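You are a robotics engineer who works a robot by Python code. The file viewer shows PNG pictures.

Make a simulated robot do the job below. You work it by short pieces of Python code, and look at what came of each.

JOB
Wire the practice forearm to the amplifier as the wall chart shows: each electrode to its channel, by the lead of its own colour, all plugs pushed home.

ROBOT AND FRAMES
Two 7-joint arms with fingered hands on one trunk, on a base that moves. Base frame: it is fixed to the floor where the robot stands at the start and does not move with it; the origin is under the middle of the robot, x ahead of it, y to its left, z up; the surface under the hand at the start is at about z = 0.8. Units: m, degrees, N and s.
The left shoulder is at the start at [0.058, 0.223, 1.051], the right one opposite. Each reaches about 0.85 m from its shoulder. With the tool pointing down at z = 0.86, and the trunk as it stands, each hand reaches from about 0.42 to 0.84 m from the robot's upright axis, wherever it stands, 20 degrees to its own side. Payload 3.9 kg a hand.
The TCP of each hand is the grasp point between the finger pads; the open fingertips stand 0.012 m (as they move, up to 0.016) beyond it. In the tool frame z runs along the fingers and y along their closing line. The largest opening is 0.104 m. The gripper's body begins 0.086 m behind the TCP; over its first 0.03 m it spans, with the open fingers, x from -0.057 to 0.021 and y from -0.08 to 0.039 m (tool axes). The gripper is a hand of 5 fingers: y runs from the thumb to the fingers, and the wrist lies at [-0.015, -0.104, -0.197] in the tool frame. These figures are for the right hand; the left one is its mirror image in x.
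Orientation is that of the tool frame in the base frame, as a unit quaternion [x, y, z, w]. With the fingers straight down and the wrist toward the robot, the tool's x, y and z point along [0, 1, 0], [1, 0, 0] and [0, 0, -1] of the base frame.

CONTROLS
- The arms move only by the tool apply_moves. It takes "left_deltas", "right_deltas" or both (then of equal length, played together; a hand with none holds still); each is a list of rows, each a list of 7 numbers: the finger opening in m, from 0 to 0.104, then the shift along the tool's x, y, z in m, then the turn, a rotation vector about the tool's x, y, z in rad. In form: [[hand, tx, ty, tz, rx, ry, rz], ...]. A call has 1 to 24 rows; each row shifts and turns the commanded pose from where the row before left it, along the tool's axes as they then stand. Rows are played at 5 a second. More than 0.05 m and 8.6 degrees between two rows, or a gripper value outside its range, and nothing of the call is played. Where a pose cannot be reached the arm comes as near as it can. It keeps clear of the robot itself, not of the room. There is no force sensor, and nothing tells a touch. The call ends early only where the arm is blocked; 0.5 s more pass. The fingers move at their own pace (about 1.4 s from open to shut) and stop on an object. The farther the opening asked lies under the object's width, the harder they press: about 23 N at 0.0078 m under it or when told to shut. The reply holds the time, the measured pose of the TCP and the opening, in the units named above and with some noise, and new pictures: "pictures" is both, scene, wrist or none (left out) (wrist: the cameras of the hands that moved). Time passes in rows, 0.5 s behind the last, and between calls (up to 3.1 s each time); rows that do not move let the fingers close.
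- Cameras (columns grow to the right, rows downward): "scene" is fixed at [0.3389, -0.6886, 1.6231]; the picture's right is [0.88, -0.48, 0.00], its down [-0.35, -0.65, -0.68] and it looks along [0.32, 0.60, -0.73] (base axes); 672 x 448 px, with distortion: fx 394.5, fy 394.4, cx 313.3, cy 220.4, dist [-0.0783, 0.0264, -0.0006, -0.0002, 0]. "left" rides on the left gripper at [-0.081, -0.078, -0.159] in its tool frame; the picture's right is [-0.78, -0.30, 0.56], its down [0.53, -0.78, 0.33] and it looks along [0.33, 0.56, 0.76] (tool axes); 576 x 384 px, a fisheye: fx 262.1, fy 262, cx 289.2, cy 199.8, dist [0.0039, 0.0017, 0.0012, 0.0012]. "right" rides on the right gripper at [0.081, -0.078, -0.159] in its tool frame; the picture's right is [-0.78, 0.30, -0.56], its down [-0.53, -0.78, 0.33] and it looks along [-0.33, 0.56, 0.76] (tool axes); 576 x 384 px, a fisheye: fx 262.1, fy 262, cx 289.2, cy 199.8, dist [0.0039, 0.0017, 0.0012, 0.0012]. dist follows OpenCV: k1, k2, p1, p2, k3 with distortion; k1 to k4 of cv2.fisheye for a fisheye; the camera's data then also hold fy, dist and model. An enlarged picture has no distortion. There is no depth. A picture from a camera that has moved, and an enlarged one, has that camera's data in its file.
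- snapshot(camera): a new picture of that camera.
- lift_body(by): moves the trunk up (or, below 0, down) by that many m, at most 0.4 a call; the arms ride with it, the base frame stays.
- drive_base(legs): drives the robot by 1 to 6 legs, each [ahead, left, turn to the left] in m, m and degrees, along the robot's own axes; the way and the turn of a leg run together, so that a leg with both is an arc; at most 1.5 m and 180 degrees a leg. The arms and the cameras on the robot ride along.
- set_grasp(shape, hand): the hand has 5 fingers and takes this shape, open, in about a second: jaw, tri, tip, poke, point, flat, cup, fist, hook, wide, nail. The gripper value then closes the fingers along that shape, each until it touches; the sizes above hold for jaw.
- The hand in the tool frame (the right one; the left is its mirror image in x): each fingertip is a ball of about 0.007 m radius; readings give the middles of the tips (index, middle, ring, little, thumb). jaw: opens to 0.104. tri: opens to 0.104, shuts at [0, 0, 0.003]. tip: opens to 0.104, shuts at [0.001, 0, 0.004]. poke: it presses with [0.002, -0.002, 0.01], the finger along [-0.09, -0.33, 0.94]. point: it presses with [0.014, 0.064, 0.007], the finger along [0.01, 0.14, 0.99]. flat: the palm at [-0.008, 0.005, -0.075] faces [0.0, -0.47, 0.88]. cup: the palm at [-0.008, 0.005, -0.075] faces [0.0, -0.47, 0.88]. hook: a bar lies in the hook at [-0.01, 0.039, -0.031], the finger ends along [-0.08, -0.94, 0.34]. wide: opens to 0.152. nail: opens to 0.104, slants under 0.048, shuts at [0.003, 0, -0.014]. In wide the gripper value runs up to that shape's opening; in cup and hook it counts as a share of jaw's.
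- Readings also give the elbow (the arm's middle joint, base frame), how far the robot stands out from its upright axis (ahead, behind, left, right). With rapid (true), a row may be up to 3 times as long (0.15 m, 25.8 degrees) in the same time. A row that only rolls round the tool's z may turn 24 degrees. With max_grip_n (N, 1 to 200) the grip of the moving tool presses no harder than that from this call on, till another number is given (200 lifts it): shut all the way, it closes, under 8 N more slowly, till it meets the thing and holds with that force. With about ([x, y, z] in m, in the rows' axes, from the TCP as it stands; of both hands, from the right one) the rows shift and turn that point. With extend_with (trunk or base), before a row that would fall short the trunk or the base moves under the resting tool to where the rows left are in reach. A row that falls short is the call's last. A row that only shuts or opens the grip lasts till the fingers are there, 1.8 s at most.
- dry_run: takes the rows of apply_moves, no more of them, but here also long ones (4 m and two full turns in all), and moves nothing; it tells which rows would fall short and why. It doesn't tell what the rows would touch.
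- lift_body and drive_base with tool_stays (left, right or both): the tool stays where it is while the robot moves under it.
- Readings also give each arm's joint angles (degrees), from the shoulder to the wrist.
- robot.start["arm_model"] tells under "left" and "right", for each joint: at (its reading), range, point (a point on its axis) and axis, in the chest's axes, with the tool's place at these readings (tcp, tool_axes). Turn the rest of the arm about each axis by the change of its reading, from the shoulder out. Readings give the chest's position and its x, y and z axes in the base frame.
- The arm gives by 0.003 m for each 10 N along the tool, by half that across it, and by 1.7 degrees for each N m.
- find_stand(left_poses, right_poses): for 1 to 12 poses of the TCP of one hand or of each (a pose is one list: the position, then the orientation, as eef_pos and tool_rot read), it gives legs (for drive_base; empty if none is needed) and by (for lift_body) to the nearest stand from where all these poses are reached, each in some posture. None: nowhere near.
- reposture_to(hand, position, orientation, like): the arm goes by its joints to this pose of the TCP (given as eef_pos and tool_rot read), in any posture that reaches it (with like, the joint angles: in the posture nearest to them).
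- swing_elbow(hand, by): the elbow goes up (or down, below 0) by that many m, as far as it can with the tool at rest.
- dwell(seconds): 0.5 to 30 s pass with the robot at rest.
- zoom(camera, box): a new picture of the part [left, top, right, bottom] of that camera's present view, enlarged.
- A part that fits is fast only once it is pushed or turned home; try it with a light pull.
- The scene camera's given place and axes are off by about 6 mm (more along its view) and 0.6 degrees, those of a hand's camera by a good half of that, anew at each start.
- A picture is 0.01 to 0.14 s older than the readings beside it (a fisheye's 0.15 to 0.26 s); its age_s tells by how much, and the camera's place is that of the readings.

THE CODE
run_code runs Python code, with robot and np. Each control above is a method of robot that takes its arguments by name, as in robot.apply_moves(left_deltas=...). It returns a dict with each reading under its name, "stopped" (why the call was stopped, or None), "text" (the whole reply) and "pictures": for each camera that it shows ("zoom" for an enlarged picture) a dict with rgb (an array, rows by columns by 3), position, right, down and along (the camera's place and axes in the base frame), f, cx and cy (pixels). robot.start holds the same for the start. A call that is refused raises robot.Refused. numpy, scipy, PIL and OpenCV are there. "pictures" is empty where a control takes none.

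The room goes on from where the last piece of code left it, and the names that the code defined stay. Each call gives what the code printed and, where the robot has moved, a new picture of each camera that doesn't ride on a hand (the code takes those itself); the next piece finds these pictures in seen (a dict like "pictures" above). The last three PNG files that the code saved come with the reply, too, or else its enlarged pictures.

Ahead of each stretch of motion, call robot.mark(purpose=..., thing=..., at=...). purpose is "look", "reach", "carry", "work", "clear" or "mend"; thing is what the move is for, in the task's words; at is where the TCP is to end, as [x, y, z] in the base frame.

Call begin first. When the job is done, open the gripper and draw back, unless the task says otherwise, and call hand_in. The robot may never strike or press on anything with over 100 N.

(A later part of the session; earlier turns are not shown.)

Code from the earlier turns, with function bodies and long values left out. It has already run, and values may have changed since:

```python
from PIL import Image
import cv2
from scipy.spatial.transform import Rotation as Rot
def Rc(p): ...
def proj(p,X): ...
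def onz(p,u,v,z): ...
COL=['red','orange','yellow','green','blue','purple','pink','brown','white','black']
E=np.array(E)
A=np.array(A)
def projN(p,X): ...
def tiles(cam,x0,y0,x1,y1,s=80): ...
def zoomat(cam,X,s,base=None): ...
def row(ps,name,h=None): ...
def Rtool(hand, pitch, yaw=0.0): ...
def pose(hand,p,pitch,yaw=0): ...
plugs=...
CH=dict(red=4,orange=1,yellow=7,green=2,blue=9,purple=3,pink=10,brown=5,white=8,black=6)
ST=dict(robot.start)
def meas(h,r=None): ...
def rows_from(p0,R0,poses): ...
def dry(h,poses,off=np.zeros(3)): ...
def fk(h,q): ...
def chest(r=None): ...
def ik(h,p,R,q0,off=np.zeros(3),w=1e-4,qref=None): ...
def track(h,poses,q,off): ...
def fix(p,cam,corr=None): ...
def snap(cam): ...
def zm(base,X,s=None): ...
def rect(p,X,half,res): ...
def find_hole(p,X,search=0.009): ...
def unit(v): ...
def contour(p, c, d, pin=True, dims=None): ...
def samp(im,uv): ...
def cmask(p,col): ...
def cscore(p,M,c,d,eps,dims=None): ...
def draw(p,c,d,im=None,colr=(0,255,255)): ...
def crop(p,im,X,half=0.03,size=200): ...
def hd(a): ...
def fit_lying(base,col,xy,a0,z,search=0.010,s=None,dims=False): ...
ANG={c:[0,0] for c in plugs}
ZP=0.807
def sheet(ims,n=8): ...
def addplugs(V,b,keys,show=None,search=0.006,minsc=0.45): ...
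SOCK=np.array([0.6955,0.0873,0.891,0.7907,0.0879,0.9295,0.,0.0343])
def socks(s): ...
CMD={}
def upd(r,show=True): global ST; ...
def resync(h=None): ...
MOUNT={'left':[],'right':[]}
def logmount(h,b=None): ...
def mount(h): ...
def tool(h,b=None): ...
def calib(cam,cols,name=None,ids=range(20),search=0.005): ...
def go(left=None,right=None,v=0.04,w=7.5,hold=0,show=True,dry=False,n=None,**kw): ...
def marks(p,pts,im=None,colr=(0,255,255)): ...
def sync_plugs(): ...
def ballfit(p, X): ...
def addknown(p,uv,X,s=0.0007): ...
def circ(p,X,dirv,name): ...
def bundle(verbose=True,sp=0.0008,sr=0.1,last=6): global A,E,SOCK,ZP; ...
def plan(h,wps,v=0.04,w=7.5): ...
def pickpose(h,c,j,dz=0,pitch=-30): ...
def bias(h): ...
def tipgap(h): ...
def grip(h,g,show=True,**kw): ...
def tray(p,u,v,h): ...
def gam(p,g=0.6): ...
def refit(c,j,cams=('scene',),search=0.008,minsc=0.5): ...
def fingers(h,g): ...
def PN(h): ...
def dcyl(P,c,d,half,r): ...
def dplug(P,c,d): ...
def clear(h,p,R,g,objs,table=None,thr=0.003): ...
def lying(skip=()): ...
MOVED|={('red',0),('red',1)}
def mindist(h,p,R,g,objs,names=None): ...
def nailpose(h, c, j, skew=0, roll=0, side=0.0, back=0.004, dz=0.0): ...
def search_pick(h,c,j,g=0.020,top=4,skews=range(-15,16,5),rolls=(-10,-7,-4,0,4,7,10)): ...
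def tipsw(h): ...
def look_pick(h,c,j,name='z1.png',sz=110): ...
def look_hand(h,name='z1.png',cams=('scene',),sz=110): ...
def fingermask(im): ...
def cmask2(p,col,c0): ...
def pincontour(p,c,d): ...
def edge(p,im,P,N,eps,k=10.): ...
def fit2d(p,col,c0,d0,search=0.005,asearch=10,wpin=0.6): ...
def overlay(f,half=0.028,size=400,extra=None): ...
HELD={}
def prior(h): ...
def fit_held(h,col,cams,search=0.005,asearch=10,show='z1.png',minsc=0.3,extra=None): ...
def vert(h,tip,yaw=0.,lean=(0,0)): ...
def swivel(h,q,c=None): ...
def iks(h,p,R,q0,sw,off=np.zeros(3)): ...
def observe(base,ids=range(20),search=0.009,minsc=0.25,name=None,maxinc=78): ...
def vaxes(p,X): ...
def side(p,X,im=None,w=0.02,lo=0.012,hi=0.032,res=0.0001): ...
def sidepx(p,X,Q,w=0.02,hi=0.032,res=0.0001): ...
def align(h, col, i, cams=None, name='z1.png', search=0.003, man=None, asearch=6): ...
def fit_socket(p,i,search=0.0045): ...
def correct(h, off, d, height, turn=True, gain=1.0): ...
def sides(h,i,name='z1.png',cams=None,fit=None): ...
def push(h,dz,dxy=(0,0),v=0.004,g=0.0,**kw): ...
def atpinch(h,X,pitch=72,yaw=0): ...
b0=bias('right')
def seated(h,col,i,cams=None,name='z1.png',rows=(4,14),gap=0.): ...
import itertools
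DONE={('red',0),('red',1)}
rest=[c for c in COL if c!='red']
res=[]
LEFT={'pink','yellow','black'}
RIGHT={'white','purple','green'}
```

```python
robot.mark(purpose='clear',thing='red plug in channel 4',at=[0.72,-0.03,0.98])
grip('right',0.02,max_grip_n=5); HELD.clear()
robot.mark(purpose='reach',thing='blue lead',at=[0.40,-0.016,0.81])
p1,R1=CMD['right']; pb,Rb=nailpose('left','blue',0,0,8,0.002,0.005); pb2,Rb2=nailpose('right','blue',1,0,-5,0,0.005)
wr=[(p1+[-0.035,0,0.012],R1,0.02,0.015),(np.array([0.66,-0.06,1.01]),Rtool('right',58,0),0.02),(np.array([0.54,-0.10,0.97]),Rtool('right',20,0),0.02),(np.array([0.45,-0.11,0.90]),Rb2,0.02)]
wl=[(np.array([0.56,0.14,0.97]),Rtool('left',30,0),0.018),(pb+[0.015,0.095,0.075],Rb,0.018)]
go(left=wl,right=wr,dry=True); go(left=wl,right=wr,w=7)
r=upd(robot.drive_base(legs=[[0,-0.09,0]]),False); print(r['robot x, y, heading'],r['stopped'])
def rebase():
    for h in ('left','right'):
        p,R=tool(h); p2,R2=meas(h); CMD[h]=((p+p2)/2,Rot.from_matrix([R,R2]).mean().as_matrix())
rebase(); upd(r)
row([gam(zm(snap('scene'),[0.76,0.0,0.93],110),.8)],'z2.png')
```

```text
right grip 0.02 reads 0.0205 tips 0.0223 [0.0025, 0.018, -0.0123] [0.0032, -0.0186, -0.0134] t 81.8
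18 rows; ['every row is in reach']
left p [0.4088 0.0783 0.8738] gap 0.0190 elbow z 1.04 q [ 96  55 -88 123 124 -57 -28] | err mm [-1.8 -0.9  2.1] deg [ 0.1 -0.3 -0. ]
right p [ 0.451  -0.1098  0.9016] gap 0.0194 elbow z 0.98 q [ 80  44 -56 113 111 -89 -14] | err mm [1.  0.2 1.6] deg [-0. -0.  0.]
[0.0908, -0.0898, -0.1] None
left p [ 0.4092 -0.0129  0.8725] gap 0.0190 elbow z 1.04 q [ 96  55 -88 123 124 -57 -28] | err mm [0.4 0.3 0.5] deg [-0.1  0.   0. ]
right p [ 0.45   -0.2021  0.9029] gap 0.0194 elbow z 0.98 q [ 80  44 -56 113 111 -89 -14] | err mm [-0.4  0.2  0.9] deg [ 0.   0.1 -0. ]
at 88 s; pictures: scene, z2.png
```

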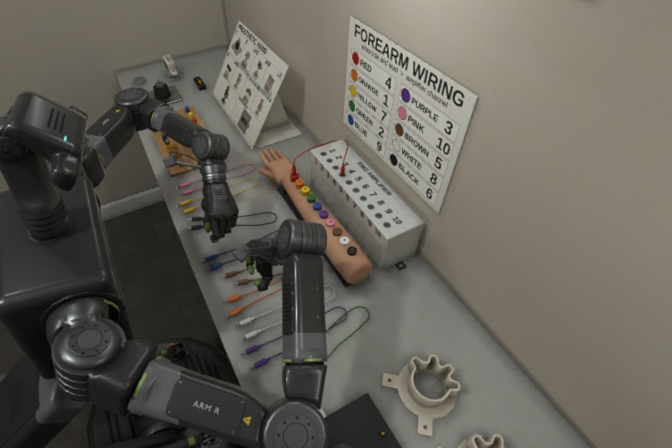

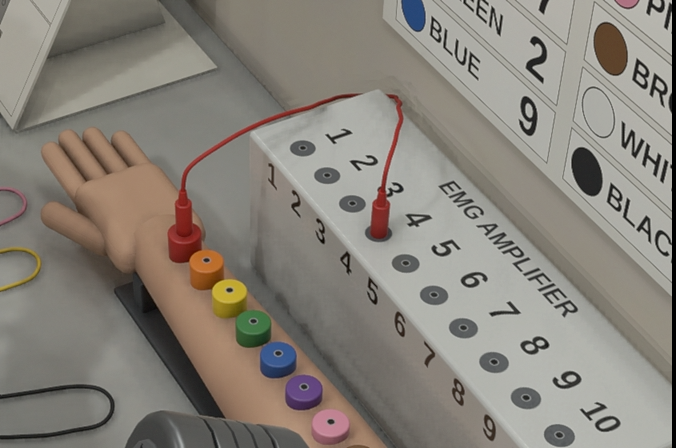

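```python
def locate(c,j,cams=('scene',),search=0.006,minsc=0.5,store=True):
    out=[]
    for cam in cams:
        b=snap(cam); X=np.array([*plugs[c][j],ZP]); dist=np.linalg.norm(X-b['position'])
        z=zm(b,X+0.005*hd(ANG[c][j]),max(30 if cam=='scene' else 50,int(b['f']*0.08/dist))); f=fit2d(z,c,X,hd(ANG[c][j]),search,12)
        o=z['position']; cc=o+(f['c']-o)*(ZP-o[2])/(f['c'][2]-o[2]); q=f['c']+0.01*f['d']; q=o+(q-o)*(ZP-o[2])/(q[2]-o[2]); a=np.arctan2(-(q-cc)[1],-(q-cc)[0])
        f['xy']=cc[:2]; f['a']=a; out.append(f); print(' ',cam,c,j,np.round(cc[:2],4),'ang %.1f score %.2f'%(np.degrees(a),f['s']))
    ok=[f for f in out if f['s']>minsc]
    if ok and store: plugs[c][j]=tuple(np.mean([f['xy'] for f in ok],0)); ANG[c][j]=float(np.mean([f['a'] for f in ok])); MOVED.add((c,j))
    return out
PICK={}
def hover_wps(h,c,j,skew,roll,side,back,g,height=0.017):
    PICK[h]=(c,j,skew,roll,side,back,g); p,R=nailpose(h,c,j,skew,roll,side,back); return p+[0,0,height],R
def check_hover(h,name='z1.png'):
    c,j,skew,roll,side_,back,g=PICK[h]; fs=locate(c,j,(h,'scene'),store=False); f=fs[0]
    keep=plugs[c][j],ANG[c][j]
    if f['s']>0.45: plugs[c][j]=tuple(f['xy'])
    p,R=nailpose(h,c,j,skew,roll,side_,back); plugs[c][j],ANG[c][j]=keep
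    P,Q=tool(h); t=np.array(ST[h+'_fingertips']); mid=(t[0]+t[4])/2-PN(h); mid[1]+=0.0005; mid[0]*=0.5; mid[2]*=0.5
    dl=(p+R@PN(h))-(P+Q@(PN(h)+mid)); dz2=(p+R@PN(h))[2]-(CMD[h][0]+CMD[h][1]@PN(h))[2]
    dl[2]=0.5*(dl[2]+dz2+(-0.0015 if h=='left' else 0.0)); print(h,'to go mm',np.round(dl*1e3,1),'tipgap %.4f'%tipgap(h)); PICK[h+'d']=dl
    if name: row([overlay(x,0.035,400,tipsw(h)) for x in fs],name)
    return dl
def land(h,over=0.002,name='z2.png',unroll=0):
    c,j,skew,roll,side_,back,g=PICK[h]; p0,R0_=CMD[h]; dl=PICK[h+'d']
    go(**{h:[(p0+[dl[0],dl[1],dl[2]*0.4],R0_,g),(p0+dl-[0,0,over],R0_,g)]},v=0.006,show=False); a=gam(zm(snap(h),tipsw(h).mean(0),110),.8)
    print('landed lag mm',np.round((meas(h)[0]-CMD[h][0])*1e3,1)); grip(h,0.0,max_grip_n=5); DONE.add((c,j))
    p0,R0_=CMD[h]; robot.mark(purpose='carry',thing=c+' lead',at=list(p0+[0,0,0.03]))
    go(**{h:[(p0+[0,0,0.03],R0_,0.0)]},v=0.008,show=False); HELD.pop(h,None); print('tipgap %.4f'%tipgap(h))
    fs=fit_held(h,c,['scene','left' if h=='right' else 'right'],show=None,minsc=0.6); row([cv2.resize(a,(400,400),interpolation=cv2.INTER_AREA)]+[overlay(f,0.035) for f in fs[:2]],name); return fs
locate('blue',0,('scene','right')); locate('blue',1,('scene','right'))
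search_pick('left','blue',0,g=0.018,top=3)
p,R=hover_wps('left','blue',0,0,8,0.002,0.005,0.018)
go(left=[(p,R,0.018)],v=0.02); check_hover('left')
```

```text
scene blue 0 [ 0.3924 -0.0179] ang -1.4 score 1.19
  right blue 0 [ 0.3923 -0.0206] ang -1.5 score 1.17
  scene blue 1 [ 0.3927 -0.0513] ang 0.8 score 1.08
  right blue 1 [ 0.3925 -0.0541] ang 0.9 score 1.08
cost,skew,roll,side,back,target mm,others mm [2.7542, 0.0, 10.0, 0.002, 0.005, 2.9569, -0.5542]
cost,skew,roll,side,back,target mm,others mm [2.8331, 0.0, 10.0, 0.002, 0.003, 2.9569, -0.5331]
cost,skew,roll,side,back,target mm,others mm [2.9193, 0.0, 10.0, 0.0, 0.005, 3.8039, -0.9193]
left p [ 0.3945 -0.0176  0.8129] gap 0.0190 elbow z 1.01 q [ 89  54 -91 124 117 -52 -31] | err mm [-0.6  1.8 -0.8] deg [-0.  0.  0.]
right p [ 0.4501 -0.2018  0.9004] gap 0.0194 elbow z 0.98 q [ 80  44 -56 113 111 -89 -14] | err mm [-0.3  0.5 -1.6] deg [-0.1  0.1 -0. ]
  left blue 0 [ 0.3895 -0.0141] ang -1.5 score 0.88
  scene blue 0 [ 0.3925 -0.0179] ang -1.5 score 0.99
left to go mm [ -0.8   4.4 -16.4] tipgap 0.0183
at 89 s; pictures: scene, z1.png
```

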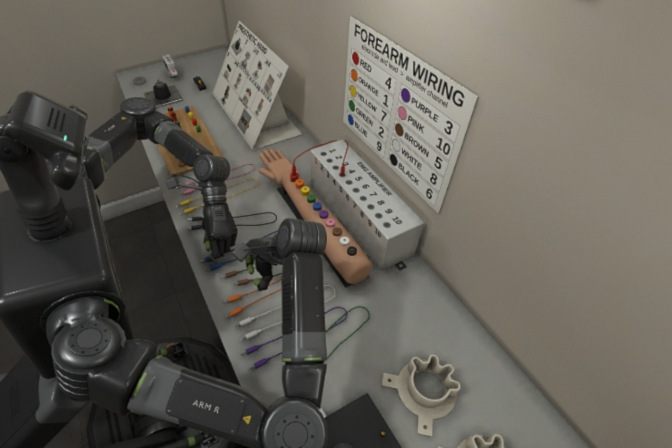

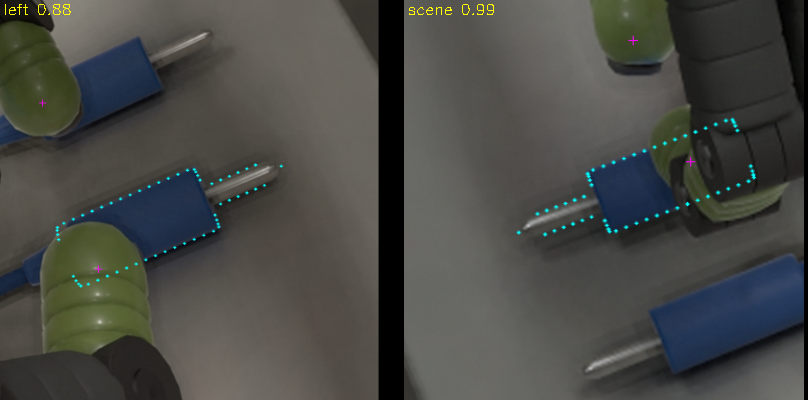

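```python
import io,contextlib,time
def quiet(f,*a,**k):
    with contextlib.redirect_stdout(io.StringIO()): return f(*a,**k)
def survey(keys=None,minsc=0.85):
    out={}
    for k in keys or list(lying()):
        f=quiet(locate,*k,('scene',),store=False)[0]; dv=(f['xy']-np.array(plugs[k[0]][k[1]]))*1e3
        if f['s']>minsc: plugs[k[0]][k[1]]=tuple(f['xy']); ANG[k[0]][k[1]]=float(f['a']); MOVED.add(k); out[k]=np.round(dv,1).tolist()
    print('survey',out)
def handfix(h,rad=0.23,minsc=0.7,verbose=True):
    b=snap(h); P,R=tool(h,b); rays=[];ks=[]
    for k,(X,d) in lying().items():
        if np.linalg.norm(X[:2]-P[:2])>rad: continue
        u,v=proj(b,X); q=unit(X-b['position'])
        if not(25<u<551 and 25<v<359) or q@b['along']<0.6: continue
        f=quiet(locate,*k,(h,),search=0.0075,store=False)[0]
        if f['s']>minsc: rays.append((X,unit(f['c']-b['position']))); ks.append(k)
    o=b['position']; w=np.ones(len(rays))
    for it in range(6):
        Am=np.eye(3)/0.003**2; bm=np.zeros(3)
        for (X,r),ww in zip(rays,w):
            Mx=(np.eye(3)-np.outer(r,r))*ww/(0.0003+0.003*np.linalg.norm(X-o))**2; Am=Am+Mx; bm=bm+Mx@(X-o)
        dl=np.linalg.solve(Am,bm); e=np.array([np.linalg.norm(np.cross(X-o-dl,r)) for X,r in rays]); w=1/(1+(e/0.001)**2)
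    if verbose: print(h,'true minus read mm',np.round(dl*1e3,1),'sd',np.round(np.sqrt(np.diag(np.linalg.inv(Am)))*1e3,1),{k[0]+str(k[1]):round(float(x)*1e3,1) for k,x in zip(ks,e)})
    return dl
t0=time.time(); survey(); dl=handfix('left'); handfix('right'); print(time.time()-t0, bias('left'))
```

```text
survey {('pink', 1): [-0.2, -0.5], ('yellow', 1): [0.0, -0.0], ('black', 0): [-0.2, 0.1], ('blue', 0): [0.2, 1.3], ('blue', 1): [0.1, 1.3], ('brown', 0): [-0.5, 0.4], ('brown', 1): [-0.6, 0.4], ('orange', 0): [-0.5, 0.5], ('orange', 1): [-0.4, 0.8], ('white', 0): [-0.6, 1.1], ('white', 1): [-0.5, 1.2], ('purple', 0): [-0.5, 1.1], ('purple', 1): [-0.4, 1.2]}
left true minus read mm [ 2.4 -1.3  5.1] sd [0.6 1.5 1.7] {'blue0': 0.5, 'blue1': 0.2, 'orange0': 1.1, 'orange1': 1.4, 'white0': 1.1}
right true minus read mm [-0.7 -0.4  0.5] sd [0.4 0.5 1.2] {'blue0': 0.1, 'blue1': 0.2, 'brown0': 0.0, 'brown1': 0.1, 'orange0': 0.1, 'orange1': 0.1, 'white0': 0.2, 'white1': 0.1, 'purple0': 0.3}
149.32586693763733 [-0.0017  0.0008 -0.0026]
at 89 s; pictures: 966_zoom.png, 968_zoom.png, 970_zoom.png
```

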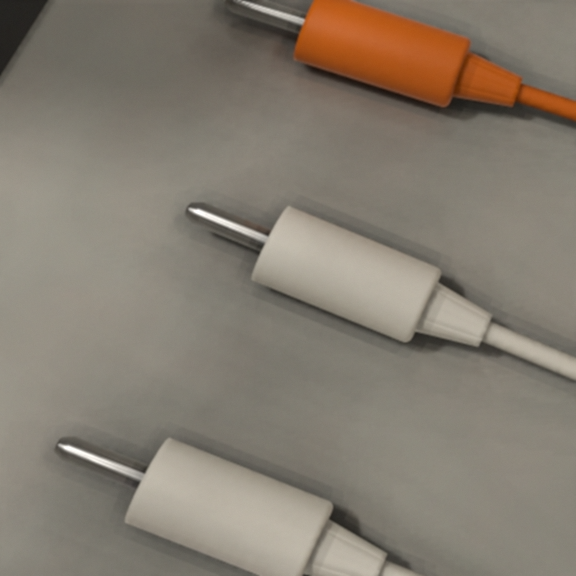

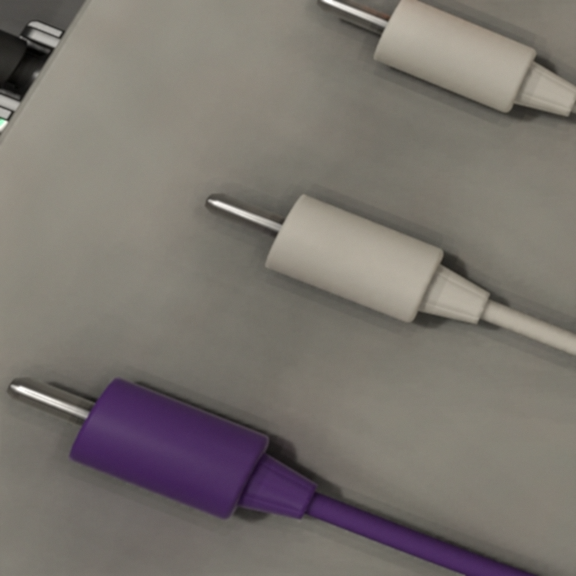

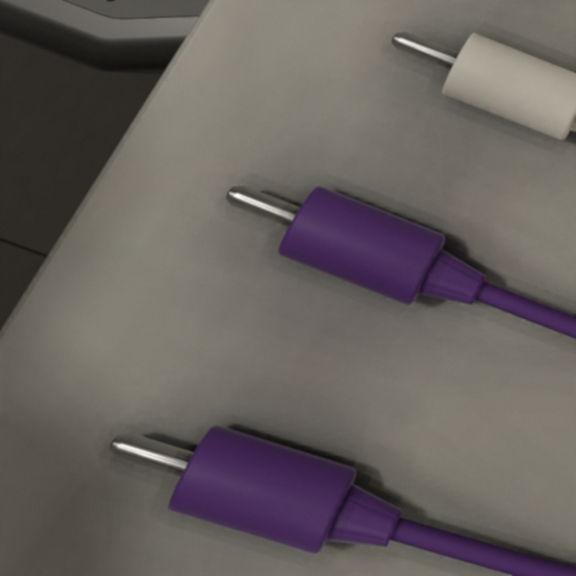

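```python
ZB={'left':np.array([0,0,0.002]),'right':np.array([0,0,0.0])}
def tool(h,b=None):
    p2,R2=meas(h); p,R=CMD[h]
    return 0.75*(p+ZB[h])+0.25*p2,Rot.from_matrix([R,R2]).mean().as_matrix()
BASE={}
def snap(cam):
    key=(cam,ST['time'])
    p=robot.snapshot(camera=cam)['pictures'][cam]; raw=(np.array(p['position'],float),Rc(p)); p=dict(p)
    if cam!='scene':
        P,R=tool(cam); t,Q=mount(cam); p['position']=P+R@t; M=R@Q; p['right'],p['down'],p['along']=M[:,0],M[:,1],M[:,2]
    q=fix(p,cam); q['raw0']=raw; return q
def zm(base,X,s=64):
    q=dict(zoomat(base['cam'],X,s,base))
    for k in ('position','right','down','along','cam','raw'): q[k]=base[k]
    return q
def logmount(h,b=None): pass
def rebase():
    for h in ('left','right'):
        b=robot.snapshot(camera=h)['pictures'][h]; t,Q=mount(h); R=Rc(b)@Q.T; p=np.array(b['position'])-R@t; p2,R2=meas(h); CMD[h]=((p+p2)/2-ZB[h]*0.5,Rot.from_matrix([R,R2]).mean().as_matrix())
def check_hover(h,name='z1.png',cams=('scene',)):
    c,j,skew,roll,side_,back,g=PICK[h]; fs=locate(c,j,(h,)+tuple(cams),store=False); f=fs[0]
    keep=plugs[c][j],ANG[c][j]
    if f['s']>0.45: plugs[c][j]=tuple(f['xy'])
    p,R=nailpose(h,c,j,skew,roll,side_,back); plugs[c][j],ANG[c][j]=keep
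    P,Q=tool(h); t=np.array(ST[h+'_fingertips']); mid=((t[0]+t[4])/2-PN(h)+[0,0.0005,0])*0.5
    dl=(p+R@PN(h))-(P+Q@(PN(h)+mid)); print(h,'to go mm',np.round(dl*1e3,1),'tipgap %.4f'%tipgap(h)); PICK[h+'d']=dl
    if name: row([overlay(x,0.035,400,tipsw(h)) for x in fs],name)
    return dl
print(mount('left')[0],mount('right')[0],len(MOUNT['left']))
dl=check_hover('left')
```

```text
[-0.0818 -0.0793 -0.1583] [ 0.0817 -0.0777 -0.1589] 25
  left blue 0 [ 0.3915 -0.0168] ang -1.7 score 0.89
  scene blue 0 [ 0.3925 -0.0179] ang -1.4 score 0.98
left to go mm [ -0.3   2.1 -18.1] tipgap 0.0183
at 89 s; pictures: z1.png
```

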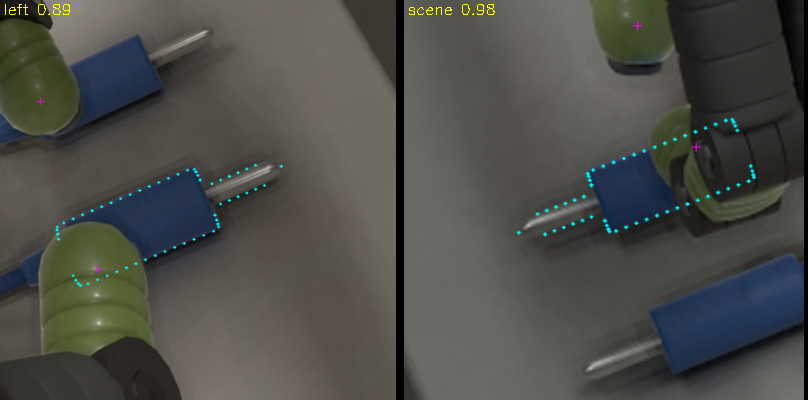

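```python
fs=land('left',over=0.002)
```

```text
landed lag mm [0.3 1.7 2.2]
left grip 0.0 reads 0.0075 tips 0.0069 [-0.0041, 0.0088, -0.0144] [-0.0027, -0.0123, -0.0149] t 91.8
tipgap 0.0068
left centre [ -5.6  -1.5 -10. ] alpha 18.0 skew -1.3 miss mm [0.1, 1.6, 1.6] scores [0.96, 0.89, 0.84]
at 93 s; pictures: scene, z2.png
```

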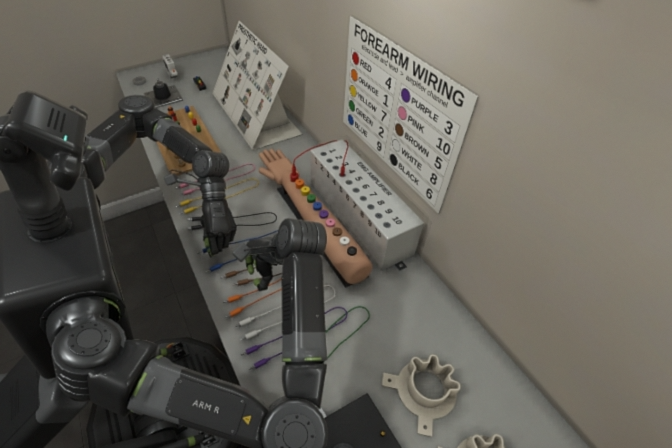

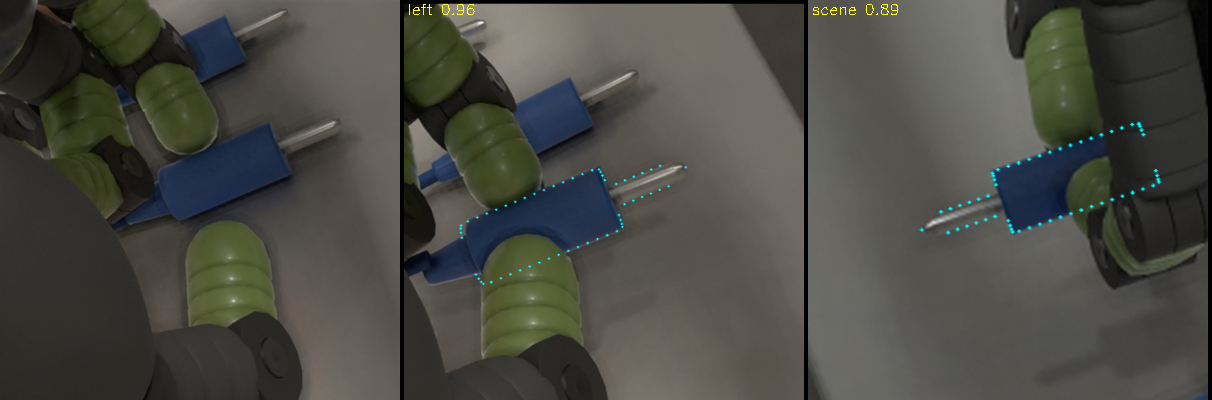

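```python
def aside(h,y):
    s=1 if h=='left' else -1; p0,R0_=CMD[h]
    return [(p0+[0.015,s*0.03,0.025],R0_,0),(np.array([p0[0]+0.06,y,0.885]),Rtool(h,-10,-15*s),0)]
def second(h,c,j,prm,g=0.02,sep=0.16):
    o='left' if h=='right' else 'right'; s=1 if h=='left' else -1
    p,R=hover_wps(h,c,j,*prm,g); robot.mark(purpose='reach',thing=c+' lead, second plug',at=list(p-[0,0,0.017])); p0,R0_=CMD[h]
    w={o:aside(o,p[1]-s*sep),h:[(p0+(p-p0)*0.1,R,g,0.006),(p+[0.004,s*0.012,0.03],R,g),(p,R,g,0.02)]}
    go(**w,v=0.03); return check_hover(h)
locate('blue',1); o=search_pick('right','blue',1,g=0.02,top=3)
second('right','blue',1,(0,-6,0,0.004))
```

```text
scene blue 1 [ 0.3929 -0.0534] ang 2.5 score 1.16
cost,skew,roll,side,back,target mm,others mm [0.75, 5.0, -4.0, 0.0, 0.003, 4.5106, 1.0523]
cost,skew,roll,side,back,target mm,others mm [0.8, 0.0, -7.0, 0.0, 0.003, 4.3981, 1.0261]
cost,skew,roll,side,back,target mm,others mm [0.9, 10.0, -4.0, 0.0, 0.005, 4.3752, 1.046]
left p [0.4537 0.106  0.8846] gap 0.0060 elbow z 1.05 q [ 98  62 -82 112 126 -81 -52] | err mm [-1.1  0.9 -0.4] deg [ 0.  -0.2 -0.1]
right p [ 0.3952 -0.0535  0.8115] gap 0.0194 elbow z 0.92 q [ 74  23 -70 115  90 -77   0] | err mm [ 0.4  1.4 -1.8] deg [-0.  -0.  -0.2]
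  right blue 1 [ 0.3936 -0.0544] ang 2.9 score 1.10
  scene blue 1 [ 0.3931 -0.0545] ang 2.6 score 0.91
right to go mm [  0.8  -1.2 -15.8] tipgap 0.0217
at 97 s; pictures: scene, z1.png
```

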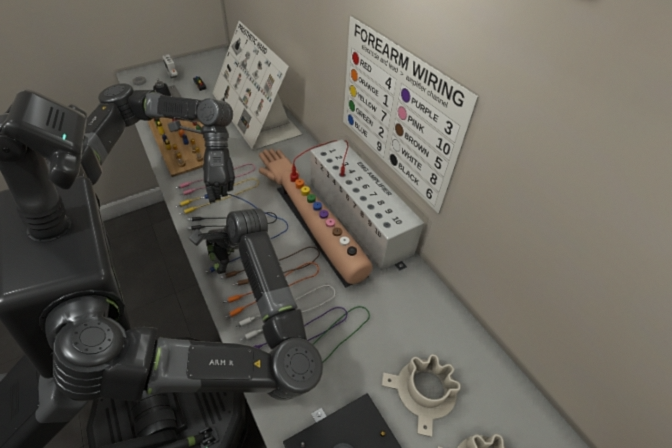

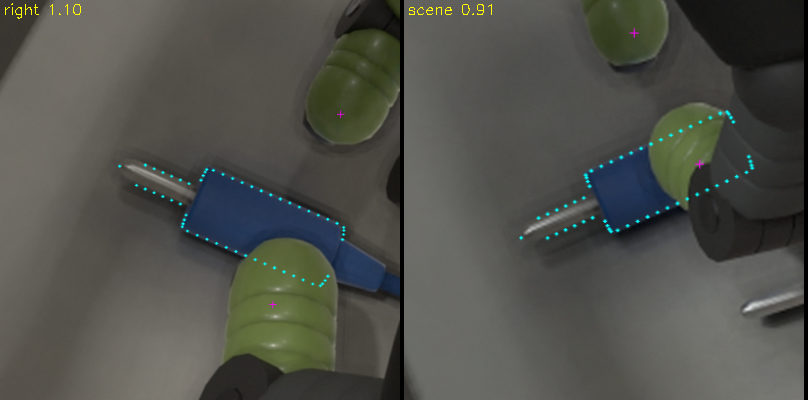

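```python
fs=land('right',over=0.003)
def carry_wps(tl,tr,yl=0,yr=0,zc=1.045):
    # tl,tr: where the pins' tips end
    w={}
    for h,t,yw in (('left',tl,yl),('right',tr,yr)):
        p0,R0_=CMD[h]; p,R=vert(h,t,yw); ym=lambda f:p0[1]+(p[1]-p0[1])*f; L=[]
        if p0[2]<0.86: L.append((np.array([p0[0]+0.02,ym(0.12),0.875]),Rtool(h,-12,0),0))
        L+=[(np.array([0.53,ym(0.55),0.98]),Rtool(h,22,yw*0.3),0),(np.array([min(0.63,p[0]-0.04),ym(0.9),zc]),Rtool(h,56,yw*0.8),0)]
        if p[2]<zc-0.07: L+=[(p+[-0.005,0,0.06],R,0),(p,R,0,0.02)]
        else: L+=[(p,R,0)]
        w[h]=L
    return w
w=carry_wps(E[4]+[0,0,0.008],[0.745,-0.225,0.98],0,12); go(**w,dry=True)
q=np.array(ST['right_joint angles']); track('right',[(x[0],x[1]) for x in w['right']]+[vert('right',A[8],0),vert('right',A[8],-10)],q,np.zeros(3))
q=np.array(ST['left_joint angles']); track('left',[(x[0],x[1]) for x in w['left']],q,np.zeros(3))
```

```text
landed lag mm [ 0.3  2.4 -0.1]
right grip 0.0 reads 0.0091 tips 0.0085 [0.0045, 0.0101, -0.0139] [0.0035, -0.0126, -0.016] t 99.1
tipgap 0.0078
right centre [ 6.5  0.  -9.1] alpha 19.7 skew -5.8 miss mm [0.2, 0.9, 0.5] scores [1.0, 0.99, 0.79]
18 rows; ['every row is in reach']
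   [ 0.416 -0.076  0.875] [ 78.  29. -63. 120.  94. -76.  -1.] err 0.0000 elbow [ 0.42 -0.46  0.95]
   [ 0.53  -0.148  0.98 ] [ 89.  40. -54. 119.  90. -78. -24.] err 0.0000 elbow [ 0.41 -0.51  1.02]
   [ 0.63  -0.206  1.045] [ 84.  50. -47. 116.  83. -60. -57.] err 0.0000 elbow [ 0.36 -0.55  1.  ]
   [ 0.756 -0.223  1.01 ] [ 71.  42. -42.  94.  89. -42. -92.] err 0.0000 elbow [ 0.38 -0.52  0.94]
   [ 0.794 -0.188  0.96 ] [ 66.  30. -41.  92.  57. -39. -72.] err 0.0000 elbow [ 0.39 -0.47  0.9 ]
   [ 0.794 -0.19   0.96 ] [ 62.  24. -37.  96.  34. -46. -57.] err 0.0000 elbow [ 0.4  -0.44  0.88]
   [0.53  0.018 0.98 ] [109.  54. -78. 121. 101. -62. -28.] err 0.0000 elbow [0.35 0.39 1.09]
   [ 0.63  -0.038  1.045] [108.  44. -77. 119.  65. -52. -23.] err 0.0000 elbow [0.39 0.35 1.09]
   [ 0.695 -0.054  0.989] [ 90.  41. -76. 114.  30. -41. -21.] err 0.0000 elbow [0.41 0.33 1.01]
   [ 0.7   -0.054  0.929] [ 81.  40. -76. 113.  20. -37. -19.] err 0.0000 elbow [0.4  0.33 0.97]
at 101 s; pictures: scene, z2.png
```

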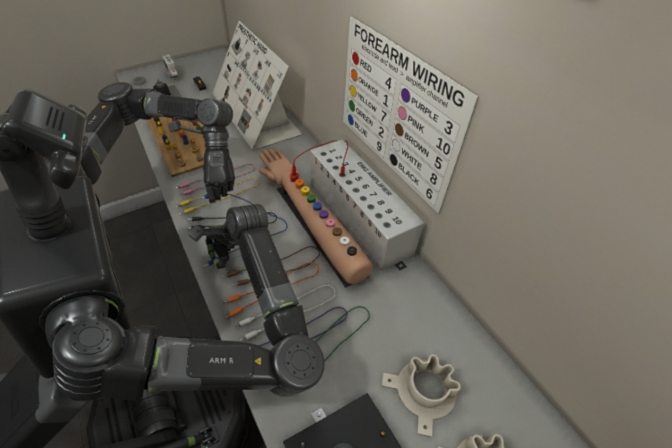

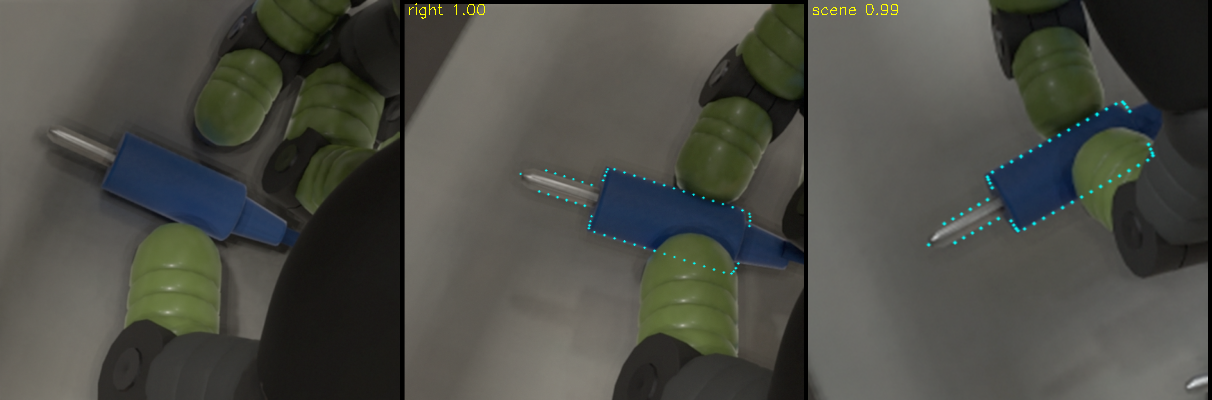

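```python
robot.mark(purpose='carry',thing='blue lead',at=list(vert('right',A[8])[0]))
r=upd(robot.swing_elbow(hand='right',by=0.05))
w=carry_wps(E[4]+[0,0.012,0.075],A[8]+[0,0,0.009],-5,0,zc=1.03); go(**w,dry=True); go(**w,v=0.035,w=6.5)
fs=fit_held('right','blue',['left'],show=None)
off_,d_=align('right','blue',18); row([snap('left'),snap('right')],'z2.png')
```

```text
left p [0.4536 0.1059 0.8843] gap 0.0060 elbow z 1.05 q [ 99  62 -84 112 127 -80 -52] | err mm [-1.2  0.8 -0.7] deg [-0.1 -0.  -0.1]
right p [ 0.3971 -0.0537  0.824 ] gap 0.0063 elbow z 0.99 q [ 87  25 -82 115  98 -66   0] | err mm [ 1.5  2.4 -0.5] deg [-0.   0.1 -0.2]
18 rows; ['every row is in reach']
left p [ 0.6988 -0.0431  0.9964] gap 0.0060 elbow z 1.03 q [ 96  45 -81 113  40 -32 -27] | err mm [-1.4 -0.6 -0. ] deg [ 0.2 -0.1  0.1]
right p [ 0.7919 -0.1871  0.9698] gap 0.0059 elbow z 1.00 q [ 87  41 -73  93  55 -23 -47] | err mm [-2.1  1.   0.7] deg [ 0. -0.  0.]
right centre [  6.9  -1.5 -11.4] alpha 14.5 skew -7.1 miss mm [0.1, 0.4] scores [0.96, 1.09]
  right: tip right of hole -0.60 mm, up 10.6 mm; socket shift [ 0.2 -0.9]
  left: tip right of hole 1.80 mm, up 9.3 mm; socket shift [ 3.3 -0.3]
right tip-hole mm [-2.37 -0.3  10.04] lean deg [-5.1 -1.4] miss [0.5, 0.5] model tip [-5.2 -1.9  9.5]
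at 107 s; pictures: scene, z1.png, z2.png
```

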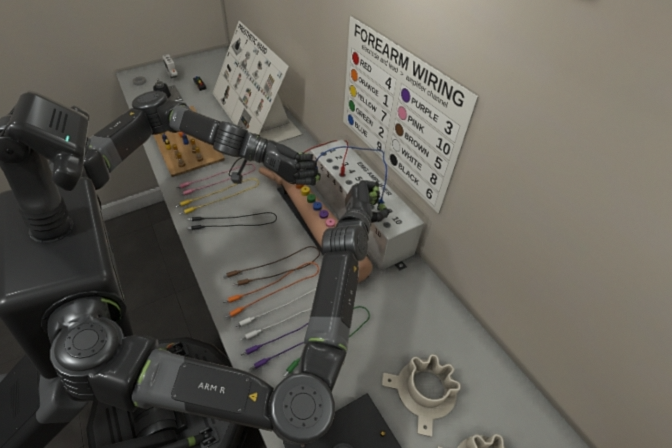

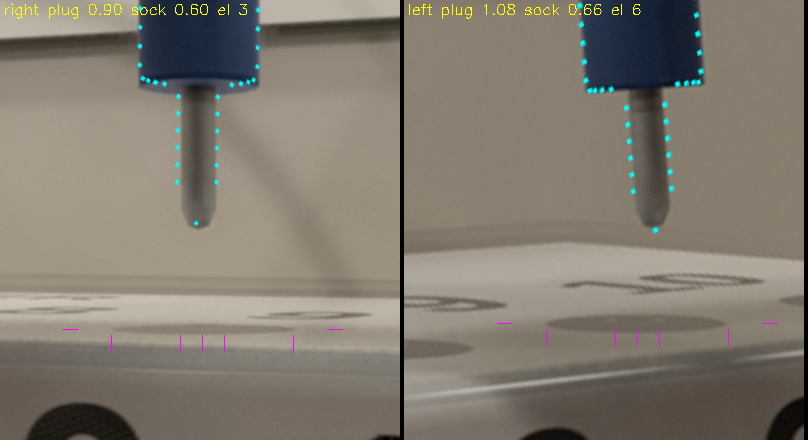

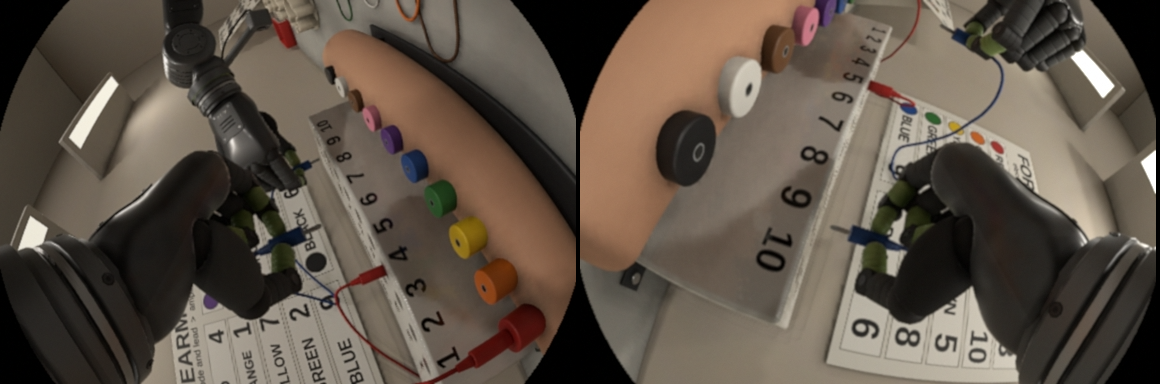

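```python
def to_mouth(h,col,i,off,d,height=0.002,gain=1.0,**k):
    p,R=correct(h,off,d,height,gain=gain); go(**{h:[(p,R,0)]},v=0.005,w=3,show=False); return align(h,col,i,**k)
off_,d_=to_mouth('right','blue',18,off_,d_)
```

```text
right: tip right of hole 1.90 mm, up 5.7 mm; socket shift [-1.  -4.1]
  left: tip right of hole -0.60 mm, up 3.5 mm; socket shift [3.  0.4]
right tip-hole mm [ 1.68 -1.15  4.59] lean deg [-1.1 -0.6] miss [1.3, 1.3] model tip [-2.4 -2.   1.5]
at 108 s; pictures: scene, z1.png
```

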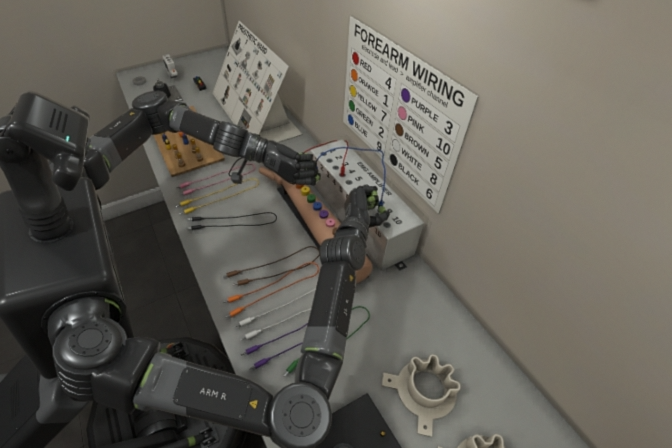

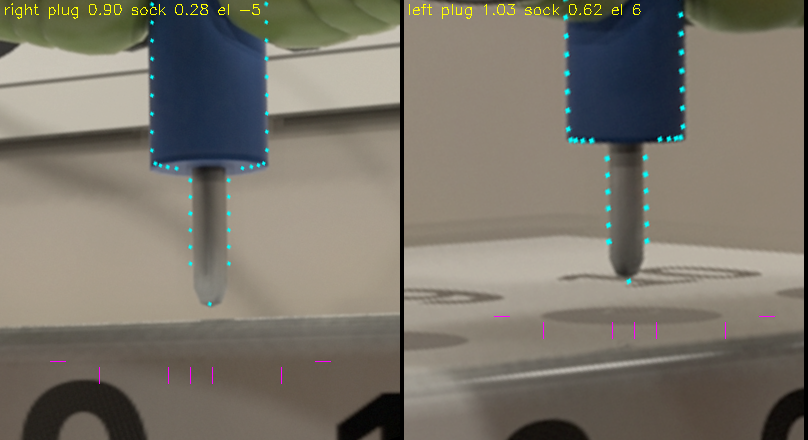

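```python
def face(p,xf,y0,y1,z0,z1,res=0.0002,S=np.zeros(3)):
    ys=np.arange(y1,y0,-res); zs=np.arange(z1,z0,-res)
    P=np.c_[np.full(len(ys)*len(zs),xf),np.tile(ys,len(zs)),np.repeat(zs,len(ys))]; P[:,0]+=SOCK[6]*(A[0][1]-P[:,1])
    uv=projN(p,P+S).astype(np.float32).reshape(len(zs),len(ys),2); im=np.asarray(p['rgb']).astype(np.uint8)
    ok=(uv[...,0]>=1)&(uv[...,1]>=1)&(uv[...,0]<im.shape[1]-2)&(uv[...,1]<im.shape[0]-2)
    return cv2.remap(im,uv[...,0],uv[...,1],cv2.INTER_CUBIC),ok
def hp(im):
    g=np.log(im.astype(np.float32).mean(2)+15); return np.clip(cv2.GaussianBlur(g,(0,0),1.5)-cv2.GaussianBlur(cv2.dilate(g,np.ones((25,25))),(0,0),6),-0.9,0)
bs,bl=snap('scene'),snap('left'); zt=A[0][2]; xf=A[0][0]-0.017
yc=A[5][1]; zs_=zm(bs,[xf,yc,zt-0.012],50); zl_=zm(bl,[xf,yc,zt-0.012],90)
Sl=[];Ss=[]
for i in (14,15,16):
    sh,s,el=fit_socket(zl_,i); v,r,u=vaxes(zl_,A[i-10]); Sl.append(sh[0]*r+sh[1]*u); sh2,s2,_=fit_socket(zs_,i,0.002); v,r,u=vaxes(zs_,A[i-10]); Ss.append(sh2[0]*r+sh2[1]*u); print(i,sh*1e3,s,sh2*1e3,s2)
Sl=np.mean(Sl,0);Ss=np.mean(Ss,0)
for dx in np.arange(-0.006,0.0061,0.002):
    a_,_=face(zs_,xf+dx,yc-0.05,yc+0.05,zt-0.036,zt-0.002,S=Ss); b_,_=face(zl_,xf+dx,yc-0.05,yc+0.05,zt-0.036,zt-0.002,S=Sl)
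    m=cv2.matchTemplate(np.pad(hp(a_),60),hp(b_),cv2.TM_CCOEFF_NORMED); j=np.unravel_index(m.argmax(),m.shape); print(round(xf+dx,4),(np.array(j)-60)*0.2,m.max())
a_,_=face(zs_,xf,yc-0.05,yc+0.05,zt-0.04,zt+0.002,S=Ss); b_,_=face(zl_,xf,yc-0.05,yc+0.05,zt-0.04,zt+0.002,S=Sl); row([a_,b_],'z1.png')
```

```text
14 [2.7085 0.0318] 0.7717035654169246 [-0.0973 -0.1525] 0.8822850011006104
15 [2.9274 0.1697] 0.7723562042863019 [ 0.0752 -0.6218] 0.39227011398929695
16 [2.8099 0.2882] 0.763693114204643 [11.0654 10.337 ] 0.5945564823070866
0.76 [11.4 -9.2] 0.73923486
0.762 [ 12. -12.] 0.50528723
0.764 [ 10.2 -12. ] 0.34453002
0.766 [11.4 12. ] 0.23161662
0.768 [10.2 10.8] 0.27974787
0.77 [10.   6.8] 0.29933548
0.772 [ 9.8 10. ] 0.26007795
at 108 s; pictures: z1.png
```

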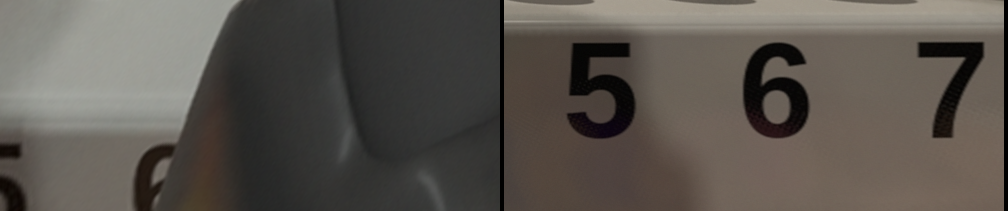

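```python
yc=A[3][1]; zs_=zm(bs,[0.758,yc,zt-0.012],50); zl_=zm(bl,[0.758,yc,zt-0.012],130)
sh,s,el=fit_socket(zl_,14); v,r,u=vaxes(zl_,A[4]); Sl=sh[0]*r+sh[1]*u; print(sh,s)
for x_ in np.arange(0.754,0.7621,0.001):
    a_,_=face(zs_,x_,yc-0.045,yc+0.045,zt-0.036,zt-0.004); b_,_=face(zl_,x_,yc-0.045,yc+0.045,zt-0.036,zt-0.004,S=Sl)
    m=cv2.matchTemplate(np.pad(hp(a_),60),hp(b_),cv2.TM_CCOEFF_NORMED); j=np.unravel_index(m.argmax(),m.shape); print(round(x_,4),(np.array(j)-60)*0.2,m.max())
a_,_=face(zs_,0.758,yc-0.05,yc+0.05,zt-0.04,zt+0.002); b_,_=face(zl_,0.758,yc-0.05,yc+0.05,zt-0.04,zt+0.002,S=Sl); row([a_,b_],'z1.png')
```

```text
[0.0029 0.    ] 0.7448047125515675
0.754 [-6.6  9. ] 0.7284345
0.755 [-5.2  7. ] 0.7973979
0.756 [-3.6  5.2] 0.86175275
0.757 [-2.2  3.4] 0.9381927
0.758 [-0.8  1.4] 0.98895586
0.759 [ 0.6 -0.4] 0.9909299
0.76 [ 2.  -2.4] 0.98118174
0.761 [ 3.4 -4.2] 0.9779488
0.762 [ 5.  -6.2] 0.9653765
at 108 s; pictures: z1.png
```

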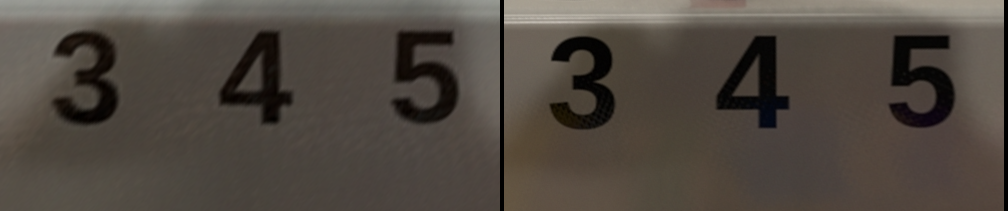

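```python
XF=0.7587; DIG={}; ims=[]; sh0=np.array([0.0028,0.0])
for k in range(10):
    z=zm(bl,[XF+0.008,A[k][1],zt-0.010],int(max(50,262*0.075/np.linalg.norm(A[k]-bl['position'])))); sh,s,el=fit_socket(z,10+k)
    if s<0.6 or k==3: sh=sh0
    sh0=sh; v,r,u=vaxes(z,A[k]); im,ok=face(z,XF,A[k][1]-0.017,A[k][1]+0.017,zt-0.027,zt-0.0025,S=sh[0]*r+sh[1]*u); DIG[k]=hp(im); ims.append(im); print(k+1,np.round(sh*1e3,1),round(float(s),2),ok.mean())
Image.fromarray(sheet(ims,5)).save('z2.png')
def digit_shift(bb,k,search=0.006):
    X=np.array([XF,A[k][1],zt-0.015]); z=zm(bb,X,int(max(50,262*0.062/np.linalg.norm(X-bb['position'])))); m_=int(round(search/0.0002))
    im,ok=face(z,XF,A[k][1]-0.017-search,A[k][1]+0.017+search,zt-0.027-search,zt-0.0025+search); H=hp(im); T=DIG[k]
    m=cv2.matchTemplate(H,T,cv2.TM_CCOEFF_NORMED); j=np.unravel_index(m.argmax(),m.shape); S=np.array([0,-(j[1]-m_)*0.0002,-(j[0]-m_)*0.0002]); v,r,u=vaxes(z,X)
    return np.array([S@r,S@u]),float(m.max())
_fit_socket=fit_socket
def fit_socket(p,i,search=0.0045):
    X=np.vstack([E,A])[i]; el=np.degrees(np.arcsin(-vaxes(p,X)[0][2]))
    if i>=10 and el<2.5 and p['cam']!='scene':
        bb=snap(p['cam']); out=[digit_shift(bb,i-10)]
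        if out[0][1]<0.75: out+=[digit_shift(bb,k) for k in (i-11,i-9) if 0<=k<10]
        sh,s=max(out,key=lambda x:x[1]); return sh,s,el
    return _fit_socket(p,i,search)
off_,d_=align('right','blue',18)
```

```text
1 [ 2.6 -0.5] 0.77 1.0
2 [ 2.7 -0.3] 0.79 1.0
3 [ 2.9 -0.2] 0.78 1.0
4 [ 2.9 -0.2] 0.64 1.0
5 [2.8 0. ] 0.78 1.0
6 [2.9 0.2] 0.78 1.0
7 [2.8 0.3] 0.78 1.0
8 [3.  0.4] 0.68 1.0
9 [2.9 0.4] 0.63 1.0
10 [3.  0.5] 0.66 1.0
Traceback (most recent call last):
  File "code81", line 7, in <module>
    Image.fromarray(sheet(ims,5)).save('z2.png')
                    ~~~~~^^^^^^^
  File "code12", line 66, in sheet
    return np.vstack([np.hstack(ims[k:k+n]) for k in range(0,len(ims),n)])
           ~~~~~~~~~^^^^^^^^^^^^^^^^^^^^^^^^^^^^^^^^^^^^^^^^^^^^^^^^^^^^^^
ValueError: all the input array dimensions except for the concatenation axis must match exactly, but along dimension 1, the array at index 0 has size 850 and the array at index 1 has size 853
at 108 s; pictures: 1042_zoom.png, 1043_zoom.png, 1044_zoom.png
```

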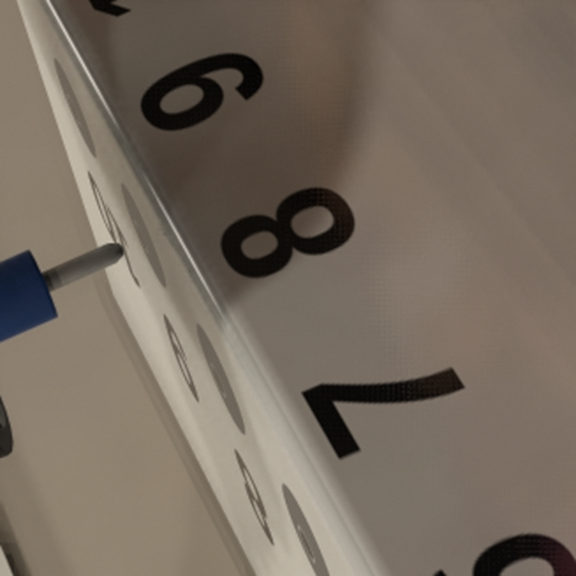

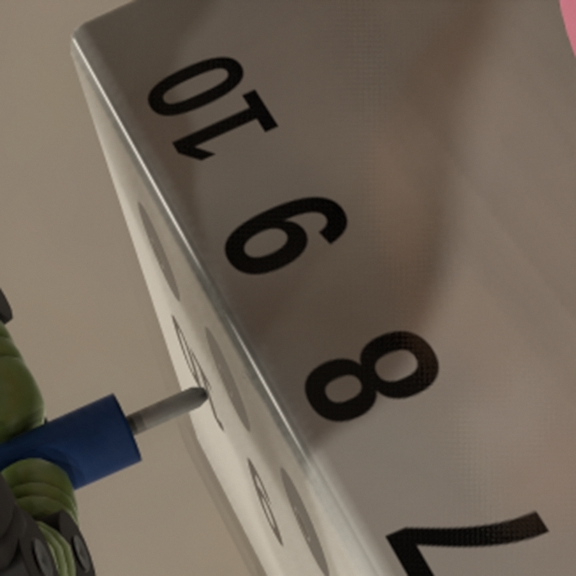

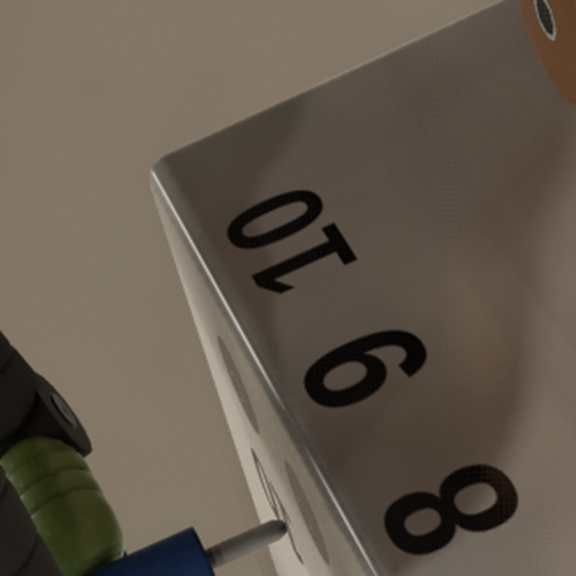

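```python
Image.fromarray(sheet([x[:122,:170] for x in ims],5)).save('z2.png')
def digit_shift(bb,k,search=0.006):
    X=np.array([XF,A[k][1],zt-0.015]); z=zm(bb,X,int(max(50,262*0.062/np.linalg.norm(X-bb['position'])))); m_=int(round(search/0.0002))
    im,ok=face(z,XF,A[k][1]-0.017-search,A[k][1]+0.017+search,zt-0.027-search,zt-0.0025+search); H=hp(im); T=DIG[k]
    m=cv2.matchTemplate(H,T,cv2.TM_CCOEFF_NORMED); j=np.unravel_index(m.argmax(),m.shape); S=np.array([0,-(j[1]-m_)*0.0002,-(j[0]-m_)*0.0002]); v,r,u=vaxes(z,X)
    return np.array([S@r,S@u]),float(m.max())
_fit_socket=fit_socket
def fit_socket(p,i,search=0.0045):
    X=np.vstack([E,A])[i]; el=np.degrees(np.arcsin(-vaxes(p,X)[0][2]))
    if i>=10 and el<2.5 and p['cam']!='scene':
        bb=snap(p['cam']); out=[digit_shift(bb,i-10)]
        if out[0][1]<0.75: out+=[digit_shift(bb,k) for k in (i-11,i-9) if 0<=k<10]
        sh,s=max(out,key=lambda x:x[1]); return sh,s,el
    return _fit_socket(p,i,search)
off_,d_=align('right','blue',18)
```

```text
right: tip right of hole -0.10 mm, up 3.7 mm; socket shift [ 1.  -2.2]
  left: tip right of hole -0.60 mm, up 3.5 mm; socket shift [3.  0.4]
right tip-hole mm [0.35 0.34 3.64] lean deg [-1.1 -0.6] miss [0.1, 0.1] model tip [-2.4 -2.   1.5]
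at 108 s; pictures: z2.png, z1.png
```

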